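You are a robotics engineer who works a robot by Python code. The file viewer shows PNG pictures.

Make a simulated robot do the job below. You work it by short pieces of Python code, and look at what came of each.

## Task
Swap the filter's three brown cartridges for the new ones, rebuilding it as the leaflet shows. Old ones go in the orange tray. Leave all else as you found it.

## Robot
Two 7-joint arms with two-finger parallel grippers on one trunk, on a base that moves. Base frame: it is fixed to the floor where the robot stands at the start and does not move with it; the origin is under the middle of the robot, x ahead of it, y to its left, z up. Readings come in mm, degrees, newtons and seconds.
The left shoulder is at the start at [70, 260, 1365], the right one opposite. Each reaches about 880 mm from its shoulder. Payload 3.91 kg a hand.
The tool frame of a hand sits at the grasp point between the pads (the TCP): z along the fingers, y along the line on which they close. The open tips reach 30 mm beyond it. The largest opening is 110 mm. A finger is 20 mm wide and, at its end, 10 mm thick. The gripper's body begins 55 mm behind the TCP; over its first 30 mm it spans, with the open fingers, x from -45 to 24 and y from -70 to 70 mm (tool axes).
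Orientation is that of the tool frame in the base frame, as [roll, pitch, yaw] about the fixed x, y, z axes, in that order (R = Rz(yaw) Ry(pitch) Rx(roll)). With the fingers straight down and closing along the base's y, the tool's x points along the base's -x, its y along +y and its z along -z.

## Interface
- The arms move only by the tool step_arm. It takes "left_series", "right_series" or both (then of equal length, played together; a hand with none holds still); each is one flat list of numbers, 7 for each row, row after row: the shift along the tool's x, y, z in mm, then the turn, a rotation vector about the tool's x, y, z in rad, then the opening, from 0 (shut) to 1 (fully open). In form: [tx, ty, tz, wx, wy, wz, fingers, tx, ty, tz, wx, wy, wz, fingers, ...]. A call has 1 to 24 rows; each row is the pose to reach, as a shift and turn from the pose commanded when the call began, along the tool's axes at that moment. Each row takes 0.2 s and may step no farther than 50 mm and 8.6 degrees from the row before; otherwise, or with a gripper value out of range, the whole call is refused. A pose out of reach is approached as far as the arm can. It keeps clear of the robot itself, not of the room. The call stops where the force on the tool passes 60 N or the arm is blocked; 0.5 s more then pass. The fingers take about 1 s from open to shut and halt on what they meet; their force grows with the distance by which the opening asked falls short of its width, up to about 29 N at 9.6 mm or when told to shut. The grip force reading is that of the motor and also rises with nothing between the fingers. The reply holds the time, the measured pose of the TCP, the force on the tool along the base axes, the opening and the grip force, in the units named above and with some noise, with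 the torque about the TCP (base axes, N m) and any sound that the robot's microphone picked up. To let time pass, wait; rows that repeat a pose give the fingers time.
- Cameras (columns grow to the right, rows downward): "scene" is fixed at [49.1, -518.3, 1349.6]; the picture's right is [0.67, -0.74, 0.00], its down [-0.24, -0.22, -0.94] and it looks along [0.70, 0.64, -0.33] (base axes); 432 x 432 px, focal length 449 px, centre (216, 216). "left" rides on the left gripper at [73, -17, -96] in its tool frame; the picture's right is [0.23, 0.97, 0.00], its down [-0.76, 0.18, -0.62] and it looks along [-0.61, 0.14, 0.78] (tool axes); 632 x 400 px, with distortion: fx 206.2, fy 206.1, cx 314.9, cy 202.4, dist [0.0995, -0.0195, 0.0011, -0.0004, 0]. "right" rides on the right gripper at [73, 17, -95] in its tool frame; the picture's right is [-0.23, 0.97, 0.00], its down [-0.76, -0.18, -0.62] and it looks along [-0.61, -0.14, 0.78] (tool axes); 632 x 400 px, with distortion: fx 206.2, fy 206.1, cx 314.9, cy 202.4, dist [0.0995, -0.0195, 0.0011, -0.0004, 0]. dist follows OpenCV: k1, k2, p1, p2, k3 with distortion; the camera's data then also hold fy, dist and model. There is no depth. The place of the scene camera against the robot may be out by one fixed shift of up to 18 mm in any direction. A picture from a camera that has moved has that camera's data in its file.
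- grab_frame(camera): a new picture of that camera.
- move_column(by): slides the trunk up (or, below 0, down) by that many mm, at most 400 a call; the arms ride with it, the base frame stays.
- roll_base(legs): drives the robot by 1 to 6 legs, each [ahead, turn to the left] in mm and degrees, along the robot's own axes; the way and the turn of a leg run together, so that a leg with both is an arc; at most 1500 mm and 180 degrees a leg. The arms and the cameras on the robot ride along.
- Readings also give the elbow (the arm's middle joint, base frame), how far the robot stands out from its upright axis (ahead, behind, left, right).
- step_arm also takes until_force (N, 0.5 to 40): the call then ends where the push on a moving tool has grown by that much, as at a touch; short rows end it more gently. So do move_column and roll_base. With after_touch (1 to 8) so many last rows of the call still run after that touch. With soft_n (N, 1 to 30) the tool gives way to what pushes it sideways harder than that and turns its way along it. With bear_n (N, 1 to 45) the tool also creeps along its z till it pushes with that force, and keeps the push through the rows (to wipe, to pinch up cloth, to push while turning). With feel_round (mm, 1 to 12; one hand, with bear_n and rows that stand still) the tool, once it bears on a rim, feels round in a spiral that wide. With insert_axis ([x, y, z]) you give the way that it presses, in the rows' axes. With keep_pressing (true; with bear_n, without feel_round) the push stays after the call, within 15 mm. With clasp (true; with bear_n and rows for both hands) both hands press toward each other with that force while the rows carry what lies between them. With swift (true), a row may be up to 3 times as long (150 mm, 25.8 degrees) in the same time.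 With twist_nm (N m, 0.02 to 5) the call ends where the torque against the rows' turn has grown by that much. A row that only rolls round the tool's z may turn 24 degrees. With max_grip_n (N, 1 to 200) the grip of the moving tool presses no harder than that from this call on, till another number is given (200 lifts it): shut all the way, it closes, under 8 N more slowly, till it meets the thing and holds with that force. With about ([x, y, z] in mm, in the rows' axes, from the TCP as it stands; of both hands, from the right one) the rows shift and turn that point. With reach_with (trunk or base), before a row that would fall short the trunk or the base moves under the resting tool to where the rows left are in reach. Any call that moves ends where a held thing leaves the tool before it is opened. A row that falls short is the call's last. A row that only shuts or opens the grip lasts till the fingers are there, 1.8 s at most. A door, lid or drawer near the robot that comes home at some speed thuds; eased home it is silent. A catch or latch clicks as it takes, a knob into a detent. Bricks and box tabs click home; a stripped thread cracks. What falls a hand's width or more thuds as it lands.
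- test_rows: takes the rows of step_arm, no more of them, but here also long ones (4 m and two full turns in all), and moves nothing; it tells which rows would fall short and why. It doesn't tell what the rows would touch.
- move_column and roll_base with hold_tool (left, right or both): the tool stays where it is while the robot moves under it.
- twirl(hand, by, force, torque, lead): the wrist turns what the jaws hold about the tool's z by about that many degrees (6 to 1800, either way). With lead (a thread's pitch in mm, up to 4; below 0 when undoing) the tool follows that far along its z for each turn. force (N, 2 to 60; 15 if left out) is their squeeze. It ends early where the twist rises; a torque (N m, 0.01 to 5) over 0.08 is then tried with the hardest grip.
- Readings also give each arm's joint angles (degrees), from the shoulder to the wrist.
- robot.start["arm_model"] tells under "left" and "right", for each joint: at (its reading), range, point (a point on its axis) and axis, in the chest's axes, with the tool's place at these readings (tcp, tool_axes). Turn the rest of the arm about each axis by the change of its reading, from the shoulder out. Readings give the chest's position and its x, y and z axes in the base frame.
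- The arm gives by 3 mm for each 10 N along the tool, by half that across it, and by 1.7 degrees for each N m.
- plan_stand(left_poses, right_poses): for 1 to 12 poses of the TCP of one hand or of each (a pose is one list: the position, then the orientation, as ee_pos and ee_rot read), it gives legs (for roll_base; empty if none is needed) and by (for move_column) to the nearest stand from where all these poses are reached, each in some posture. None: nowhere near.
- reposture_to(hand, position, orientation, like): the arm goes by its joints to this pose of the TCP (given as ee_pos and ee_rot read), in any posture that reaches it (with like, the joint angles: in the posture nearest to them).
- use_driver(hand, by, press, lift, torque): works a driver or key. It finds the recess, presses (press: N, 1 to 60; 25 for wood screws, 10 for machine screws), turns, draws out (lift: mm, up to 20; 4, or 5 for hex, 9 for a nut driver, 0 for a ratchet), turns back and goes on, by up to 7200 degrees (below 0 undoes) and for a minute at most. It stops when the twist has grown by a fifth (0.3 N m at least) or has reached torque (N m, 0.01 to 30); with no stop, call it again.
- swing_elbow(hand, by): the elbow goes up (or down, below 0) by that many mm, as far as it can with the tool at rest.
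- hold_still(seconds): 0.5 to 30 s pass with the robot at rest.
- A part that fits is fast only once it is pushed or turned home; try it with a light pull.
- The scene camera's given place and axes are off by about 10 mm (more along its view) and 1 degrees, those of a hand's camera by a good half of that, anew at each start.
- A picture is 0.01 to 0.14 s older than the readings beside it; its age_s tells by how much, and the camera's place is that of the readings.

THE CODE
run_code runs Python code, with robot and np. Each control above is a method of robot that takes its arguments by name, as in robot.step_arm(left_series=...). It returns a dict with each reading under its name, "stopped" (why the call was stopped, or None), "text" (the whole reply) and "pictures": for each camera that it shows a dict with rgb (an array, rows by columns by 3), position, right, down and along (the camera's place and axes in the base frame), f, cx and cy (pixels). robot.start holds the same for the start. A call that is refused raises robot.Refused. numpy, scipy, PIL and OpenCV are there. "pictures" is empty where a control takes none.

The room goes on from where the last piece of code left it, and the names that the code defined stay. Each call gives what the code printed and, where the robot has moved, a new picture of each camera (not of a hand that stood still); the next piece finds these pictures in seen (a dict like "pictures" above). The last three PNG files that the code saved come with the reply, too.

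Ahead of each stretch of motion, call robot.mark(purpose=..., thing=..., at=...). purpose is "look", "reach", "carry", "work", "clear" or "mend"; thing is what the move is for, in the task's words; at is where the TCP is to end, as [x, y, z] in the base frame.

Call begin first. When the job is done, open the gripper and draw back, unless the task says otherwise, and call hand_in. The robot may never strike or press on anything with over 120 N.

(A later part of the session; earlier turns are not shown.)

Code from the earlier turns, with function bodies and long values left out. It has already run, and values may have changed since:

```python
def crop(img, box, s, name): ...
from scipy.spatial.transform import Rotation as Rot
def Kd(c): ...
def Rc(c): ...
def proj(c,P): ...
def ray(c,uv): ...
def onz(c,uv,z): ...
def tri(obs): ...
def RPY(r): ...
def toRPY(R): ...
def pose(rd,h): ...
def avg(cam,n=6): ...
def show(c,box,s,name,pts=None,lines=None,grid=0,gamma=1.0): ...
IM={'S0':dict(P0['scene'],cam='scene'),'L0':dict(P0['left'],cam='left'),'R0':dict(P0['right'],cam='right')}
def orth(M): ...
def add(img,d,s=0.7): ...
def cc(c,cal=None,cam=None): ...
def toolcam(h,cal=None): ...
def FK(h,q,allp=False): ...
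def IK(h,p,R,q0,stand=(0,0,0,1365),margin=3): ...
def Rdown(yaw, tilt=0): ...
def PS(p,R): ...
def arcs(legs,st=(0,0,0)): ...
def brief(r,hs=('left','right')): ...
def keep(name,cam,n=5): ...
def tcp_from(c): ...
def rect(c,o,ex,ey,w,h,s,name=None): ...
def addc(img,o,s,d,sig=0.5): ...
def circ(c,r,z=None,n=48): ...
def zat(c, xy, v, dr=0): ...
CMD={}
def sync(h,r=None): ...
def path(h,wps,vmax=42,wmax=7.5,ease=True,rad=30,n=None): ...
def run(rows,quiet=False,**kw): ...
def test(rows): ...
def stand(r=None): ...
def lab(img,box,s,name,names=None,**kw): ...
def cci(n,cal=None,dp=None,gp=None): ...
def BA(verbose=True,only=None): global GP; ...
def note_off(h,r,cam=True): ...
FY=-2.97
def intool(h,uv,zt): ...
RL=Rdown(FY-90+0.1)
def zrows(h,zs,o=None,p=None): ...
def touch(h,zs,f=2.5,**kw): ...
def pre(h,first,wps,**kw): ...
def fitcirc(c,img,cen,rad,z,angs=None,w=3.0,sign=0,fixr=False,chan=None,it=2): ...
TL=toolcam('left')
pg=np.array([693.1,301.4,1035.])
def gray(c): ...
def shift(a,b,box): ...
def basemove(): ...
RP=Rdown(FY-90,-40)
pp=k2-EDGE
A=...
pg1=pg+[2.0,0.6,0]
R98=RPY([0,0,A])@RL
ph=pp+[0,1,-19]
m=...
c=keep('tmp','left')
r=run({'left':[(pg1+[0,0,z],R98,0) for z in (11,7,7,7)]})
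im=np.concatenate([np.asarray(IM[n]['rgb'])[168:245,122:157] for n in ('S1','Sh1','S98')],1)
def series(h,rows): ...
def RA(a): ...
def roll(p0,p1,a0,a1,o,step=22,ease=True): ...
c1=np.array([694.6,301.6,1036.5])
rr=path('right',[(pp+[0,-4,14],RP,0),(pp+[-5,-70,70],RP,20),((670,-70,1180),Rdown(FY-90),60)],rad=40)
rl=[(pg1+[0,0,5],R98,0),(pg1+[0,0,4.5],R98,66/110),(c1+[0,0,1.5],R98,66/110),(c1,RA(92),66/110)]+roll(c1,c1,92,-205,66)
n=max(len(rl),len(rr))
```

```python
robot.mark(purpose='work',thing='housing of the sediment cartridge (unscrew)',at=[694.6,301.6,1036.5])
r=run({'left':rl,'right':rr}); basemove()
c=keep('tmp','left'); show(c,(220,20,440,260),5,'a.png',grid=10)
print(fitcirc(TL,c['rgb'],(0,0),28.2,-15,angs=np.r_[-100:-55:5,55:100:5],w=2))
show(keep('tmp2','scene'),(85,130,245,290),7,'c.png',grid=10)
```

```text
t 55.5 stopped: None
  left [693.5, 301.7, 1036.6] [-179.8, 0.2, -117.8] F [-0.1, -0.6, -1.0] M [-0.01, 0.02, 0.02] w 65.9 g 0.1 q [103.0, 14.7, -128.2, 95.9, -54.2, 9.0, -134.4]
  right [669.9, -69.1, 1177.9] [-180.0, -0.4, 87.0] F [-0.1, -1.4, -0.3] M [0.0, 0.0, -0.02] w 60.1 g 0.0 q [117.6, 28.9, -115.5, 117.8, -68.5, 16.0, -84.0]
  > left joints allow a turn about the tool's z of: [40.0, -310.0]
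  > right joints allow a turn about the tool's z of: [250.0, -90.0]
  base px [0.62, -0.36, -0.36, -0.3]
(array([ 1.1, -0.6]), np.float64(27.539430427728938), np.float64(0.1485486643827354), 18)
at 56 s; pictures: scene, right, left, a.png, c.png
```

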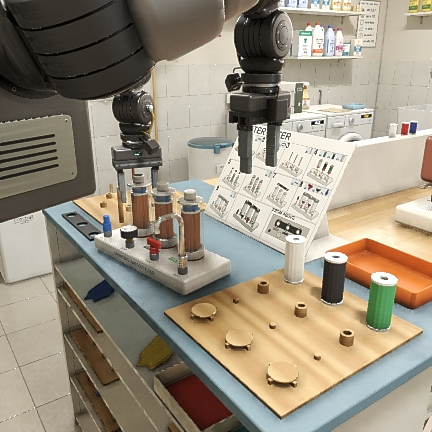

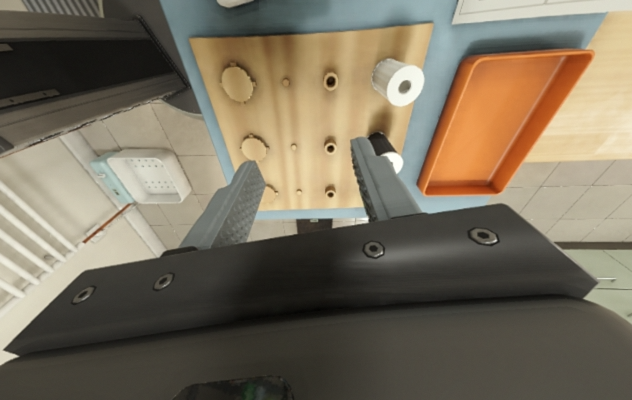

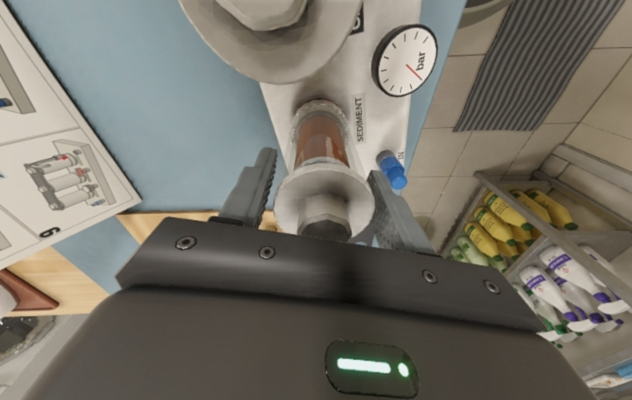

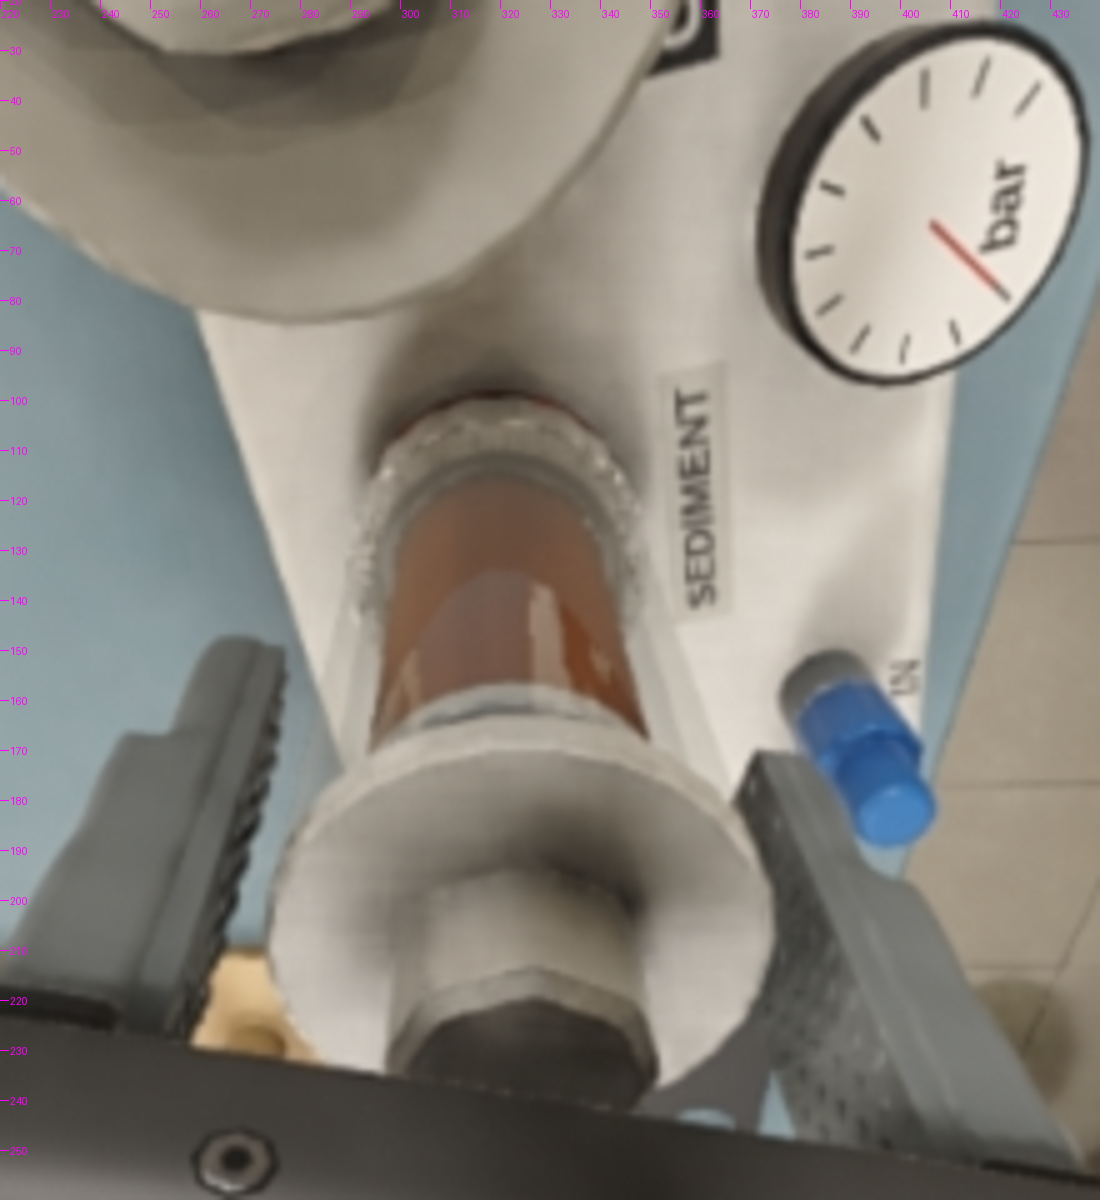

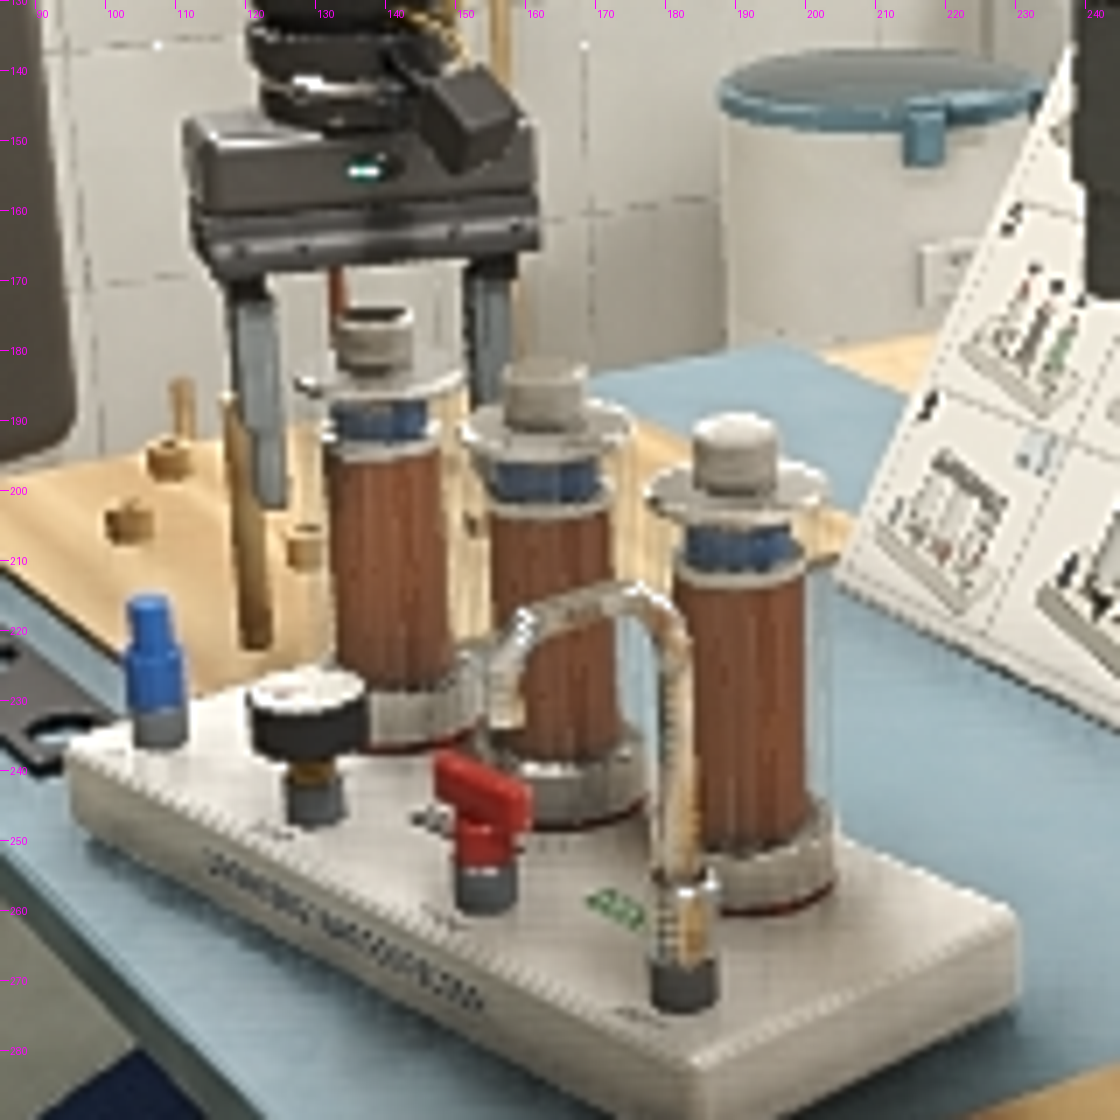

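```python
def lidgap(i,name='tmp2'):
    c=keep(name,'scene',6); u0,v0={1:(136,178),2:(161,186),3:(188,195)}[i]
    a=np.asarray(c['rgb'])[v0:v0+21,u0:u0+5].mean(1); print('  R',a[:,0].round().astype(int))
c1=np.array([694.4,301.5,1036.5])
r=run({'left':[(c1,RA(-205),0)]*2})
keep('Lh1b','left'); lidgap(1)
a=-205; z=1.8
for seg in range(3):
    rows=roll(c1+[0,0,z],c1+[0,0,z+1.0],a,a+100,0,step=20,ease=False); a+=100; z+=1.0
    if seg==0: rows=[(c1+[0,0,1.8],RA(-200),0)]+rows
    r=run({'left':rows},twist_nm=0.7); lidgap(1)
    if r['stopped'] or r['left_wrist_force'][2]>-2.0: break
basemove()
c=keep('tmp','left'); show(c,(220,20,440,260),5,'a.png',grid=10)
show(IM['tmp2'],(85,130,245,290),7,'c.png',grid=10)
```

```text
t 56.5 stopped: None
  left [695.9, 299.8, 1036.1] [-179.8, 0.1, -117.8] F [1.5, -1.9, 0.2] M [-0.02, -0.04, 0.01] w 56.5 g 28.8 q [103.0, 14.7, -128.2, 95.8, -54.2, 9.0, -134.5]
  > left joints allow a turn about the tool's z of: [40.0, -310.0]
  R [118 116 122 137  70  74 128 148 202 114 102  88  71  68  62 128 174 173 114 126 130]
t 58.1 stopped: None
  left [696.0, 300.9, 1037.3] [-180.0, 0.1, -17.8] F [1.3, -2.8, -6.0] M [-0.06, -0.02, -0.04] w 56.5 g 28.7 q [95.2, 18.6, -113.9, 93.4, -67.7, 3.7, -39.8]
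  > left joints allow a turn about the tool's z of: [140.0, -210.0]
  R [ 58  62  64  64  53  69  82 118 119  65 108  92  63  63  61  86 110 111  80  87  92]
t 59.6 stopped: None
  left [696.2, 301.0, 1037.8] [-179.9, 0.2, 82.1] F [-0.2, -3.2, -12.1] M [-0.03, -0.07, -0.03] w 56.5 g 28.7 q [94.7, 19.3, -112.4, 93.5, -68.8, 3.3, 59.7]
  > left joints allow a turn about the tool's z of: [240.0, -110.0]
  R [123 128 146 101  86 201 205 210 172  59  95  77  74  67  64 133 164 162 105 115 120]
t 61.0 stopped: None
  left [694.7, 302.3, 1037.8] [-180.0, 0.1, -177.7] F [0.4, -2.6, -7.2] M [0.03, -0.13, -0.02] w 56.5 g 28.2 q [93.4, 19.5, -110.5, 93.2, -70.3, 2.0, 159.3]
  > left joints allow a turn about the tool's z of: [340.0, -10.0]
  R [ 88  87 104  49  53 108 207 183 112  55 101  77  71  68  63 132 170 161 109 122 124]
  base px [0.61, -0.34, -0.32, -0.29]
at 61 s; pictures: scene, left, a.png, c.png
```

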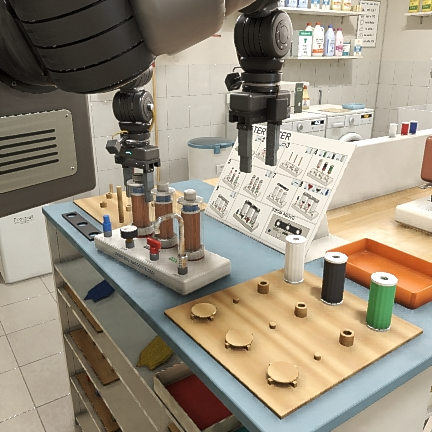

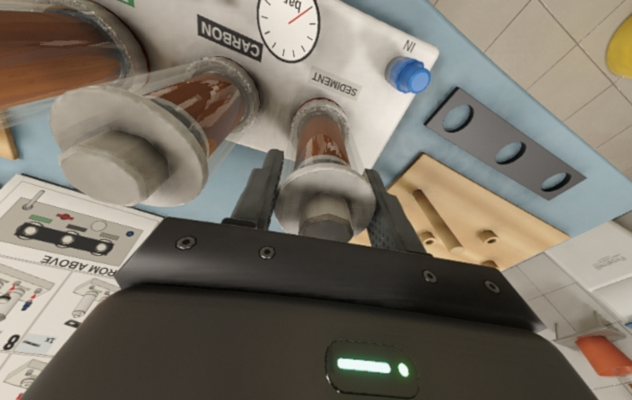

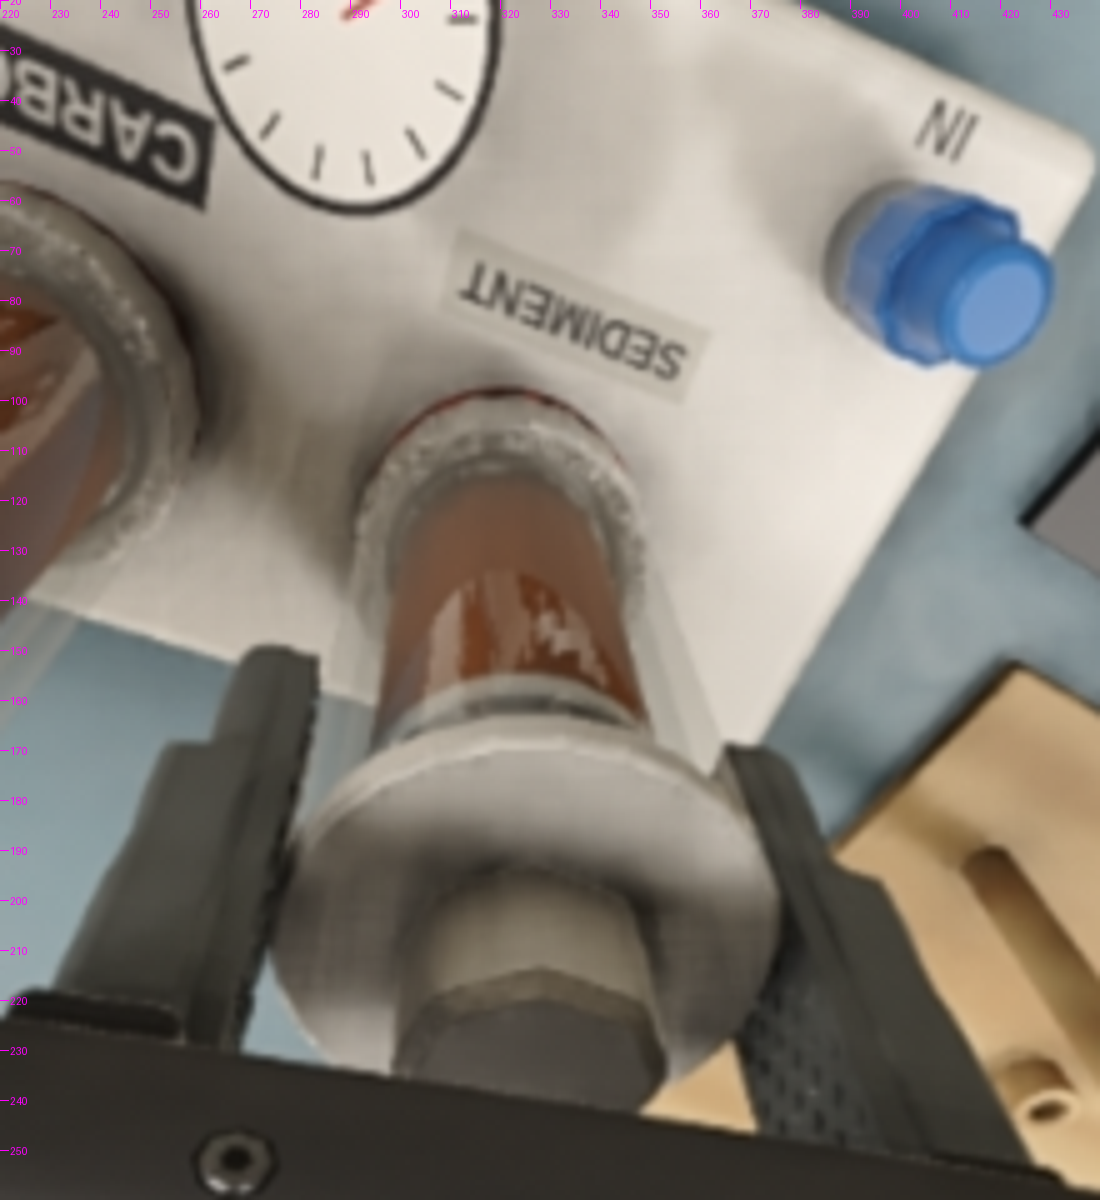

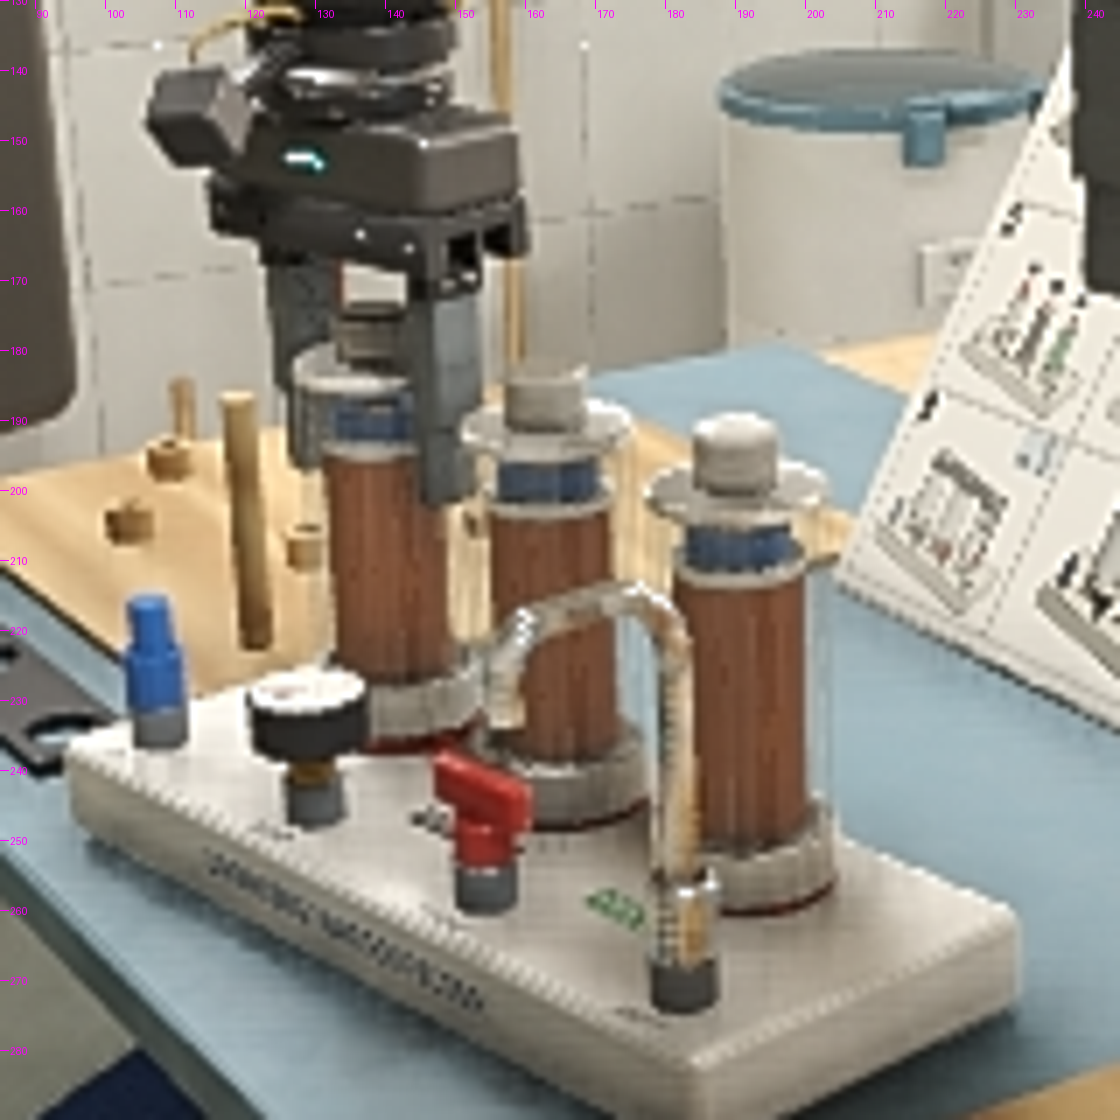

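```python
TURN={'h1':398}
def rewind(c,zfrom,a0,a1,o=66):
    p0=np.array([c[0],c[1],zfrom]); s=np.sign(a1-a0)
    rows=[(p0,RA(a0),o/110),(c,RA(a0+s*3),o/110)]+roll(c,c,a0+s*3,a1,o,step=23.5)
    return run({'left':rows+[(c,RA(a1),0)]},quiet=True)
c1=np.array([694.5,301.2,1037.5])
r=rewind(c1,1039,95,-225); print(r['stopped'],r['left_grip_width'],r['left_grasp_force'],r['left_wrist_force'],r['left_joint angles'])
keep('Lh1c','left')
a=-225; z=2.2
for seg in range(4):
    rows=roll(c1+[0,0,z],c1+[0,0,z+0.6],a,a+80,0,step=20,ease=False); a+=80; z+=0.6
    if seg==0: rows=[(c1+[0,0,2],RA(-220),0)]+rows
    r=run({'left':rows},twist_nm=0.7); lidgap(1); TURN['h1']+=80
    if r['stopped'] or r['left_wrist_force'][2]>-2.2: break
basemove(); print(TURN,a)
c=keep('tmp','left'); show(c,(220,20,440,260),5,'a.png',grid=10)
show(IM['tmp2'],(85,130,245,290),7,'c.png',grid=10)
```

```text
None 56.3 28.6 [-1.0, -0.3, -0.5] [104.7, 13.3, -131.8, 96.0, -50.7, 10.3, -153.4]
t 67.7 stopped: None
  left [694.6, 301.1, 1037.9] [-179.9, 0.3, -57.7] F [-3.1, -0.3, -9.4] M [0.0, -0.06, -0.04] w 56.3 g 29.0 q [99.3, 17.2, -120.3, 94.8, -62.1, 6.7, -77.3]
  > left joints allow a turn about the tool's z of: [100.0, -250.0]
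  R [127 134 127 121 151 162 151 140 113 104 124 106 101  99  85  93 119 115 101 103 106]
t 68.9 stopped: None
  left [696.0, 300.5, 1038.6] [-180.0, 0.3, 22.2] F [-4.3, -4.0, -6.3] M [0.12, -0.08, -0.03] w 56.3 g 28.7 q [95.1, 19.0, -113.0, 93.5, -68.3, 3.8, 0.0]
  > left joints allow a turn about the tool's z of: [180.0, -170.0]
  R [157 165 149 124 155 180 226 189  87  54 102  77  76  71  66 132 179 175 114 126 131]
t 70.0 stopped: None
  left [696.4, 300.9, 1039.5] [-180.0, 0.3, 102.2] F [-1.9, -4.3, -10.9] M [0.06, -0.04, -0.03] w 56.3 g 28.9 q [94.1, 19.6, -110.3, 93.5, -70.6, 2.7, 79.5]
  > left joints allow a turn about the tool's z of: [260.0, -90.0]
  R [166 173 138 120 191 187 218 176  95  56 110  83  66  63  61 131 150 148  97 109 112]
t 71.3 stopped: None
  left [695.7, 300.7, 1040.6] [-179.9, 0.3, -177.6] F [-0.4, -0.3, -11.3] M [-0.02, -0.04, -0.01] w 56.3 g 28.9 q [95.3, 19.4, -111.7, 94.0, -69.6, 3.3, 160.3]
  > left joints allow a turn about the tool's z of: [340.0, -10.0]
  R [ 92 109  53 114 166 203 204 180  86  56 104  79  70  69  65 125 169 162 110 121 126]
  base px [0.6, -0.32, -0.35, -0.36]
{'h1': 718} 95
at 71 s; pictures: scene, a.png, c.png
```

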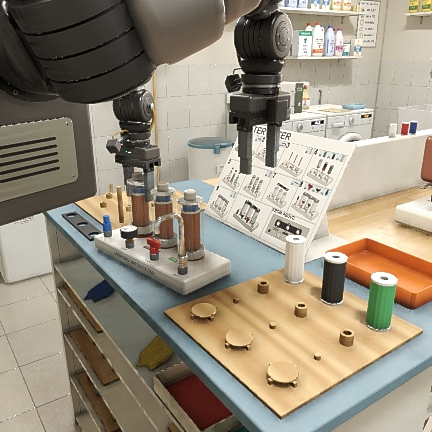

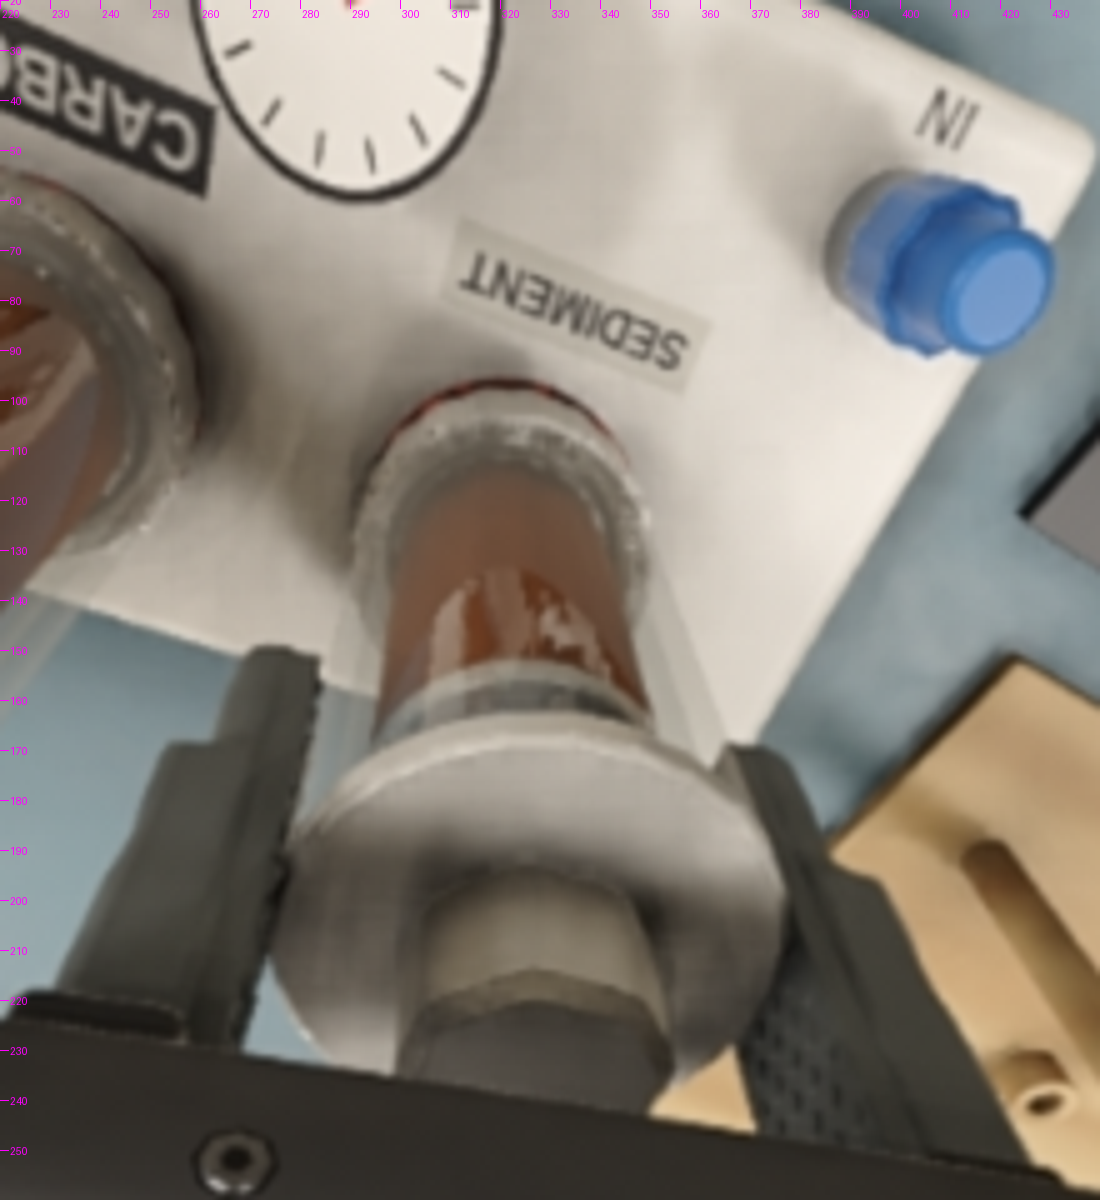

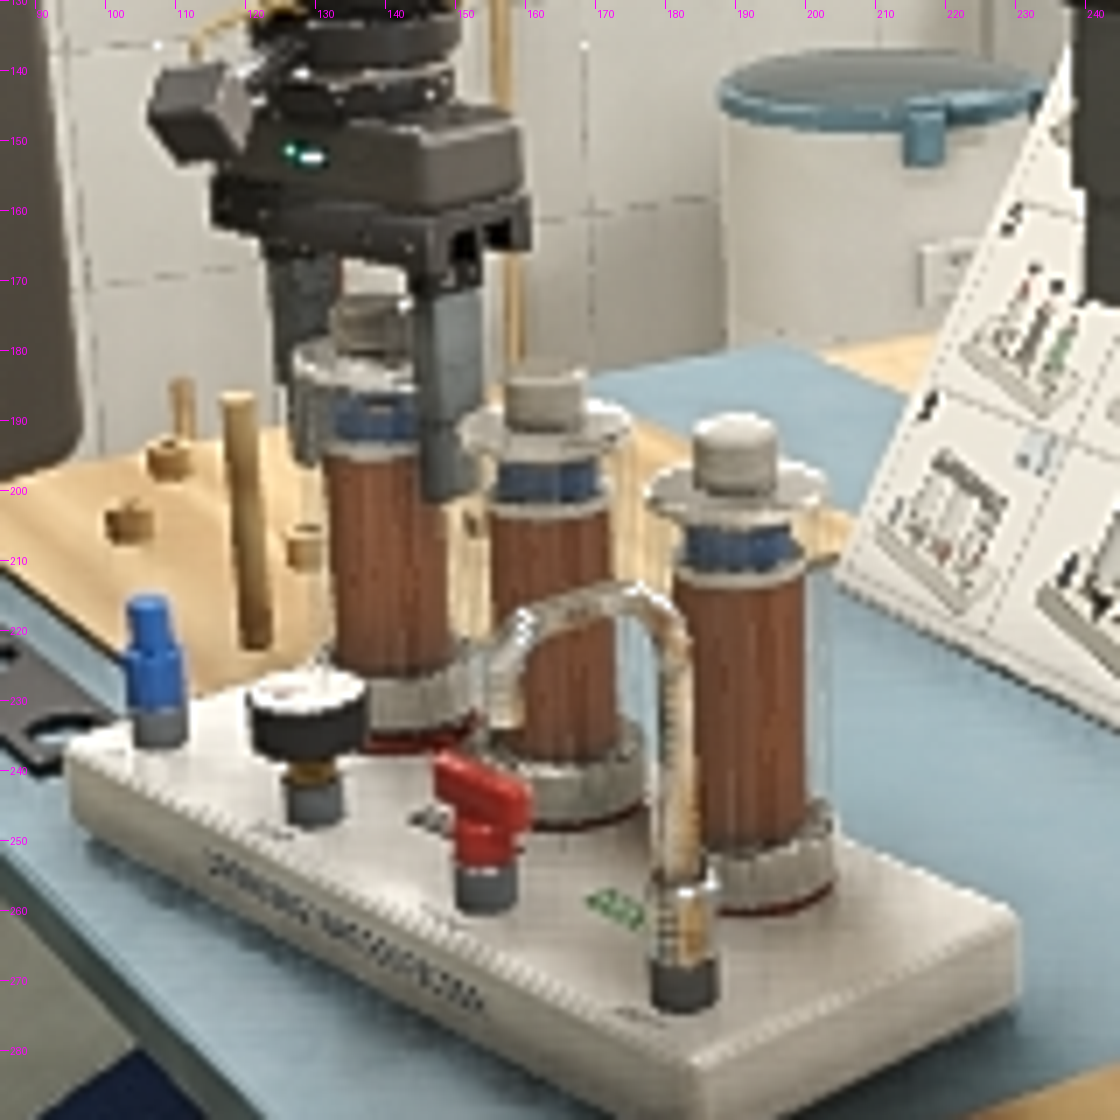

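```python
c1=np.array([694.4,301.0,1039.3])
r=rewind(c1,1040.5,95,-225); print(r['stopped'],r['left_grip_width'],r['left_grasp_force'],r['left_wrist_force'],r['left_joint angles'])
keep('Lh1d','left')
a=-225; z=2.2
for seg in range(4):
    rows=roll(c1+[0,0,z],c1+[0,0,z+0.5],a,a+80,0,step=20,ease=False); a+=80; z+=0.5
    if seg==0: rows=[(c1+[0,0,2],RA(-220),0)]+rows
    r=run({'left':rows},twist_nm=0.7); lidgap(1); TURN['h1']+=80
    if r['stopped'] or r['left_wrist_force'][2]>-2.5: break
basemove(); print(TURN,a)
c=keep('tmp','left'); show(c,(220,20,440,260),5,'a.png',grid=10)
show(IM['tmp2'],(85,130,245,290),7,'c.png',grid=10)
```

```text
None 56.2 28.6 [1.0, -0.7, 2.8] [104.0, 14.6, -128.9, 96.1, -53.6, 9.9, -154.5]
t 78.1 stopped: None
  left [694.5, 301.5, 1042.0] [-179.9, 0.3, -58.0] F [-0.3, 1.9, -0.8] M [-0.05, 0.0, -0.07] w 56.2 g 28.8 q [97.6, 18.1, -116.4, 94.4, -65.8, 5.4, -78.5]
  > left joints allow a turn about the tool's z of: [100.0, -250.0]
  R [144 140 127 152 160 163 147 118 115 102 123 110 102  87  93 110 122 119 104 102 104]
  base px [0.55, -0.35, -0.32, -0.31]
{'h1': 798} -145
at 78 s; pictures: scene, left, a.png, c.png
```

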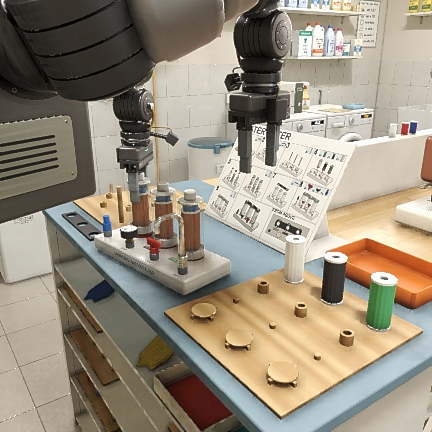

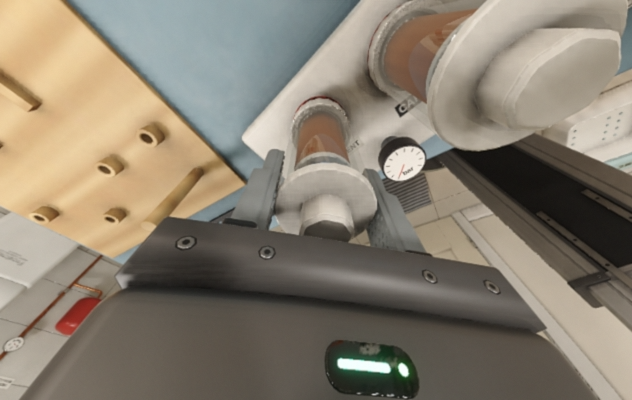

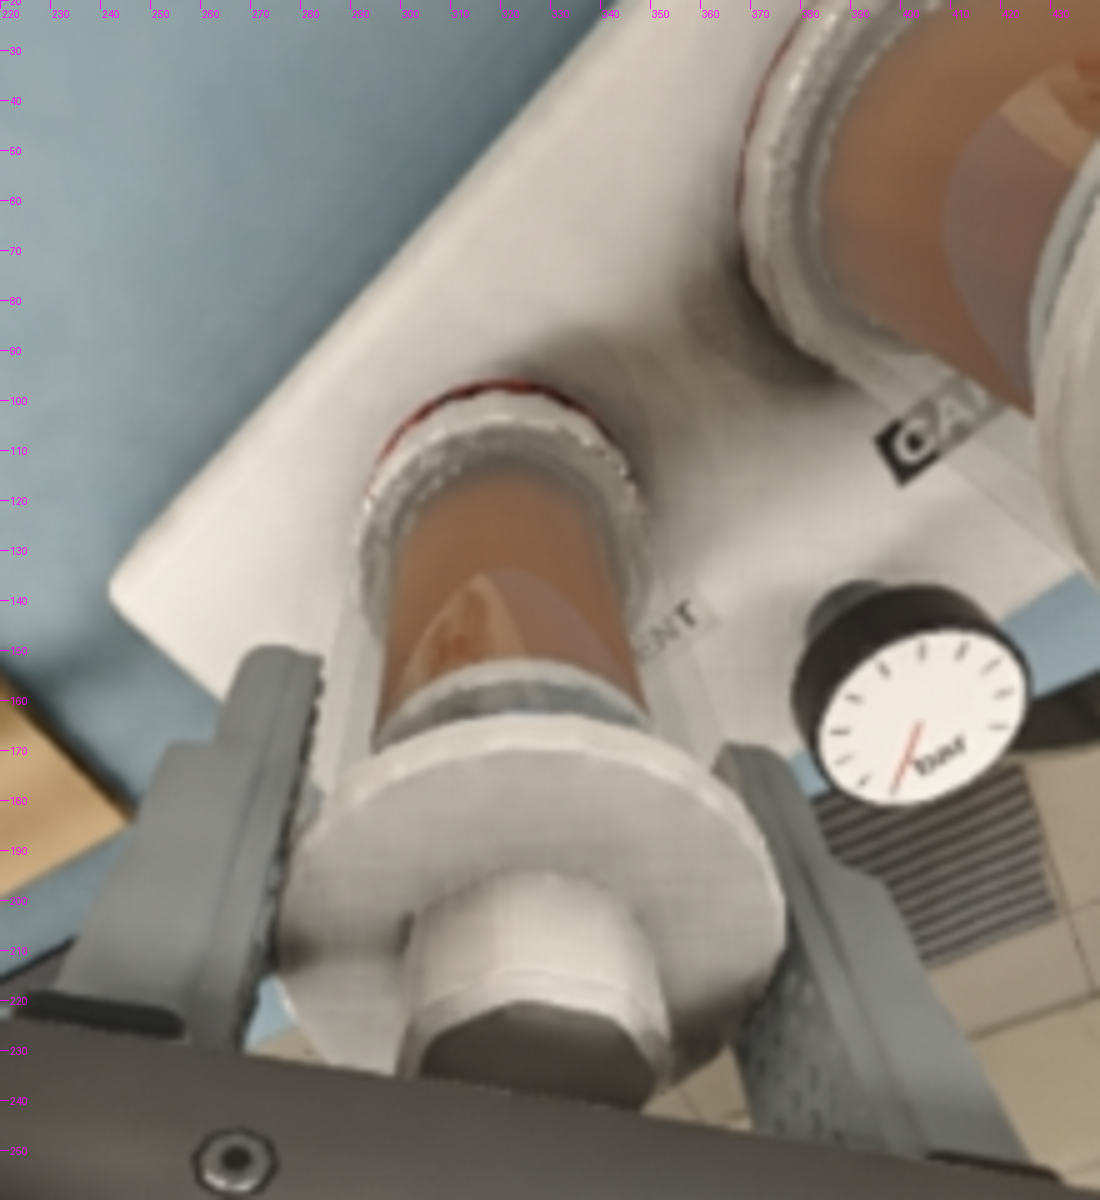

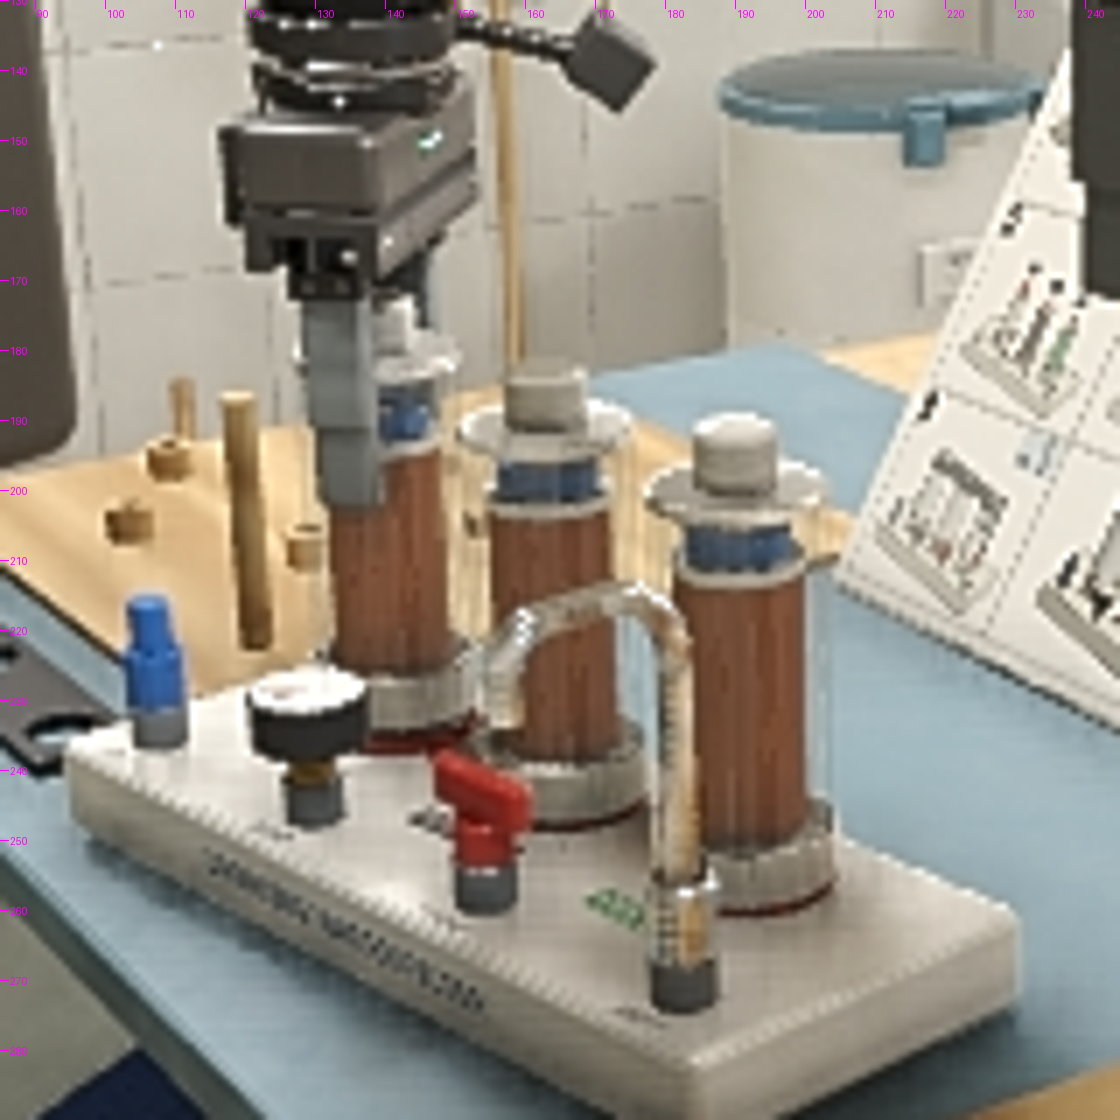

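```python
rows=roll(c1+[0,0,z],c1+[0,0,z+5],a,0,0,step=22)
r=run({'left':rows},twist_nm=0.7); lidgap(1); TURN['h1_more']=145
c=keep('Lh1e','left'); show(c,(220,20,440,260),5,'a.png',grid=10)
show(IM['tmp2'],(85,130,245,290),7,'c.png',grid=10)
```

```text
t 80.0 stopped: None
  left [696.1, 302.0, 1043.0] [-180.0, 0.0, 87.3] F [-0.8, -2.2, -10.8] M [-0.01, -0.14, -0.04] w 56.2 g 29.2 q [96.1, 19.0, -113.4, 94.1, -68.2, 4.3, 65.6]
  > left joints allow a turn about the tool's z of: [250.0, -110.0]
  R [144  91 104 179 207 201 168 190  90  57 107  82  70  68  65 125 170 164 109 122 126]
at 80 s; pictures: scene, left, a.png, c.png
```

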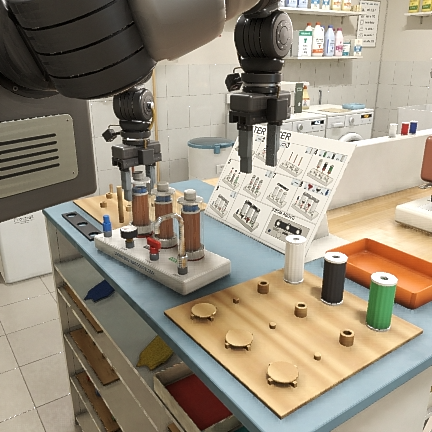

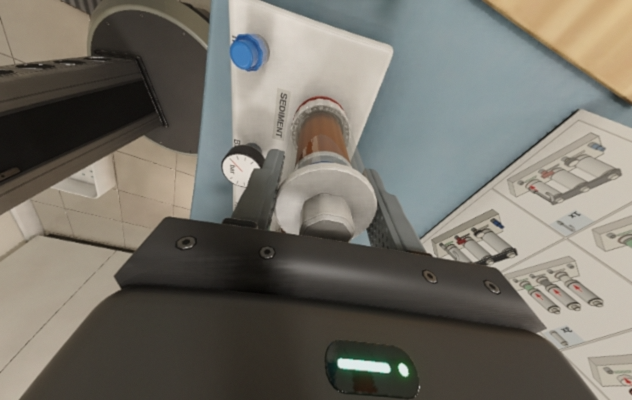

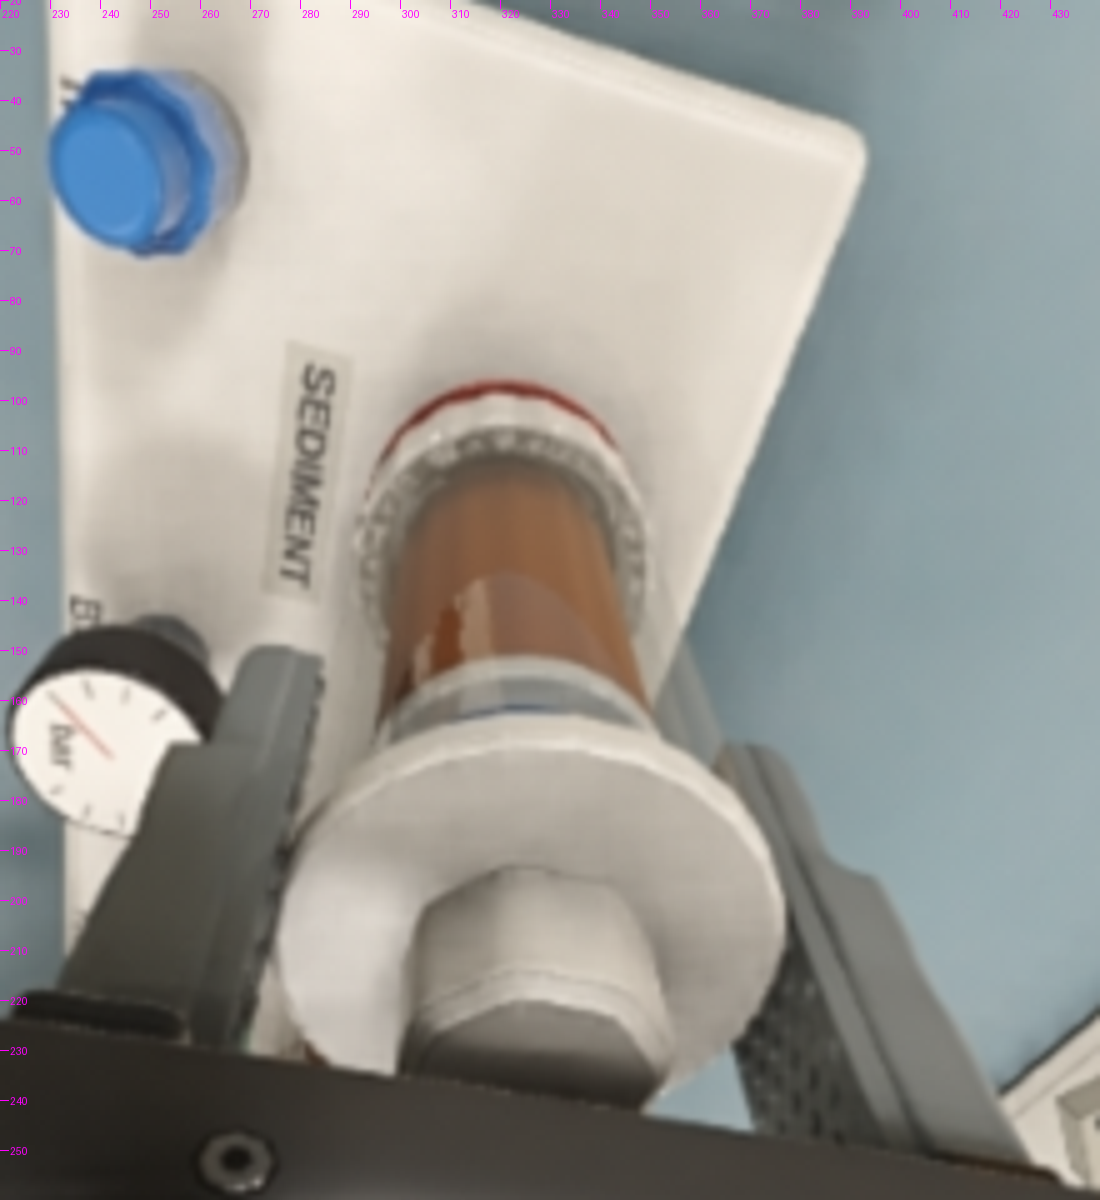

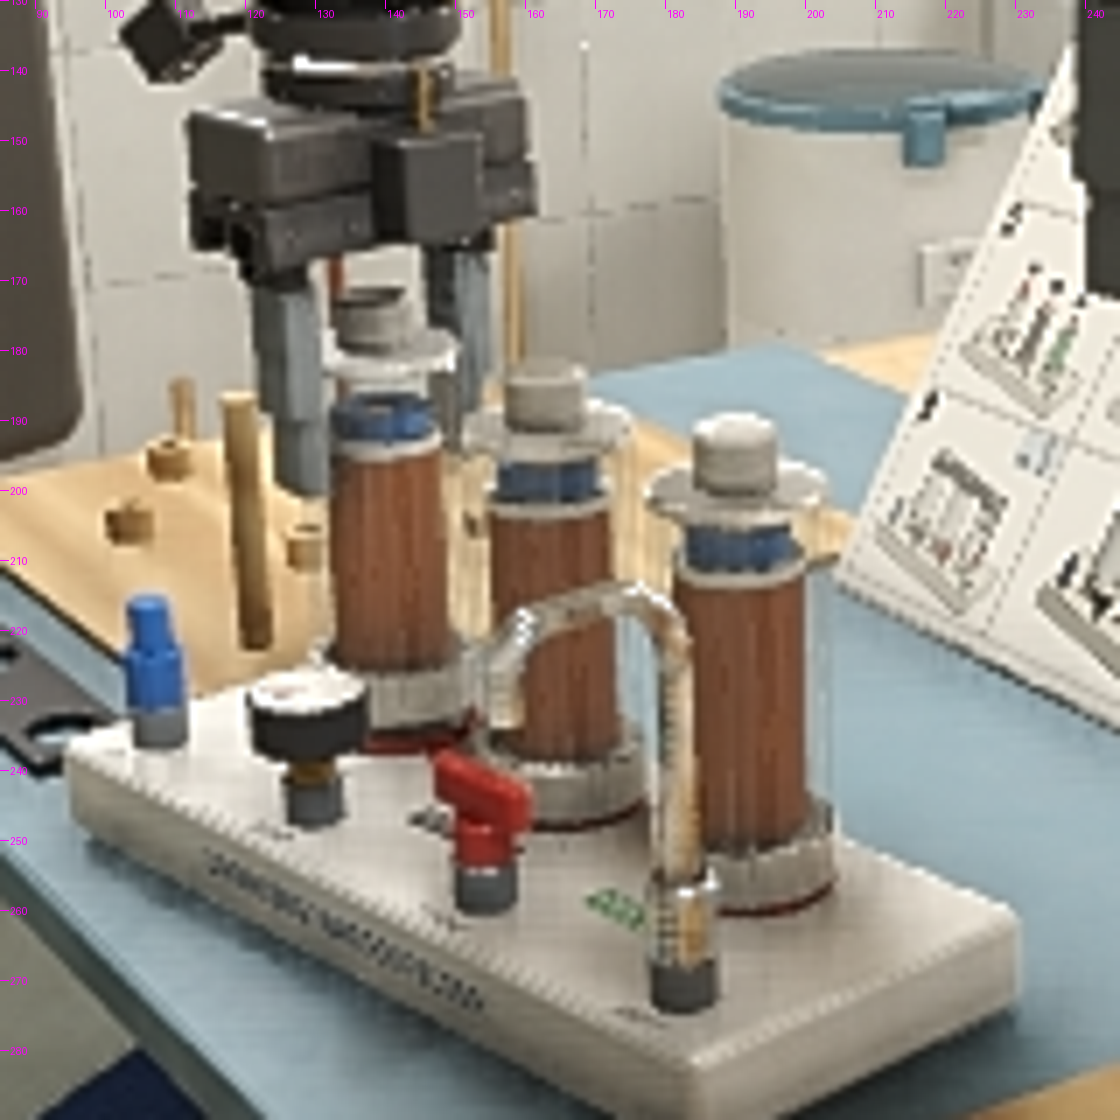

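```python
TURN={'h1':943}; z+=5; a=0
r=run({'left':roll(c1+[0,0,z],c1+[0,0,z+0.6],0,95,0,step=20,ease=False)},twist_nm=0.7); TURN['h1']+=95; a=95; z+=0.6; lidgap(1)
if r['left_wrist_force'][2]<-3:
    c1=np.array([694.4,300.9,1042.3])
    r=rewind(c1,1043.5,95,-225); print(r['stopped'],r['left_grip_width'],r['left_grasp_force'],r['left_wrist_force'],r['left_joint angles'])
    keep('Lh1f','left')
    a=-225; z=3.5
    for seg in range(4):
        rows=roll(c1+[0,0,z],c1+[0,0,z+0.6],a,a+80,0,step=20,ease=False); a+=80; z+=0.6
        if seg==0: rows=[(c1+[0,0,3],RA(-220),0)]+rows
        r=run({'left':rows},twist_nm=0.7); lidgap(1); TURN['h1']+=80
        if r['stopped'] or r['left_wrist_force'][2]>-2.2: break
basemove(); print(TURN,a)
c=keep('tmp','left'); show(c,(220,20,440,260),5,'a.png',grid=10)
show(IM['tmp2'],(85,130,245,290),7,'c.png',grid=10)
```

```text
t 81.6 stopped: None
  left [694.7, 301.5, 1043.7] [-179.9, -0.1, -177.5] F [-3.6, -2.2, -12.8] M [-0.01, -0.05, -0.02] w 56.2 g 29.0 q [92.8, 19.9, -108.1, 92.9, -72.7, 1.9, 159.0]
  > left joints allow a turn about the tool's z of: [340.0, -10.0]
  R [ 92  54  64 104 249 173 167 188  82  61 100  75  73  71  68 127 173 167 111 124 128]
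None 56.5 28.7 [1.4, -1.5, -0.1] [104.0, 14.6, -129.2, 96.3, -53.1, 9.6, -154.3]
t 88.2 stopped: None
  left [695.7, 301.3, 1047.1] [-179.8, 0.0, -57.9] F [-0.1, -0.2, -0.2] M [0.02, -0.01, 0.02] w 56.5 g 28.9 q [98.0, 18.3, -116.6, 94.8, -65.5, 5.4, -78.5]
  > left joints allow a turn about the tool's z of: [100.0, -250.0]
  R [141 182 184 167 140 140 132 128 116  98 131  97  92  93  98 111 128 120 104 106 109]
  base px [0.56, -0.33, -0.35, -0.26]
{'h1': 1118} -145
at 88 s; pictures: scene, left, a.png, c.png
```

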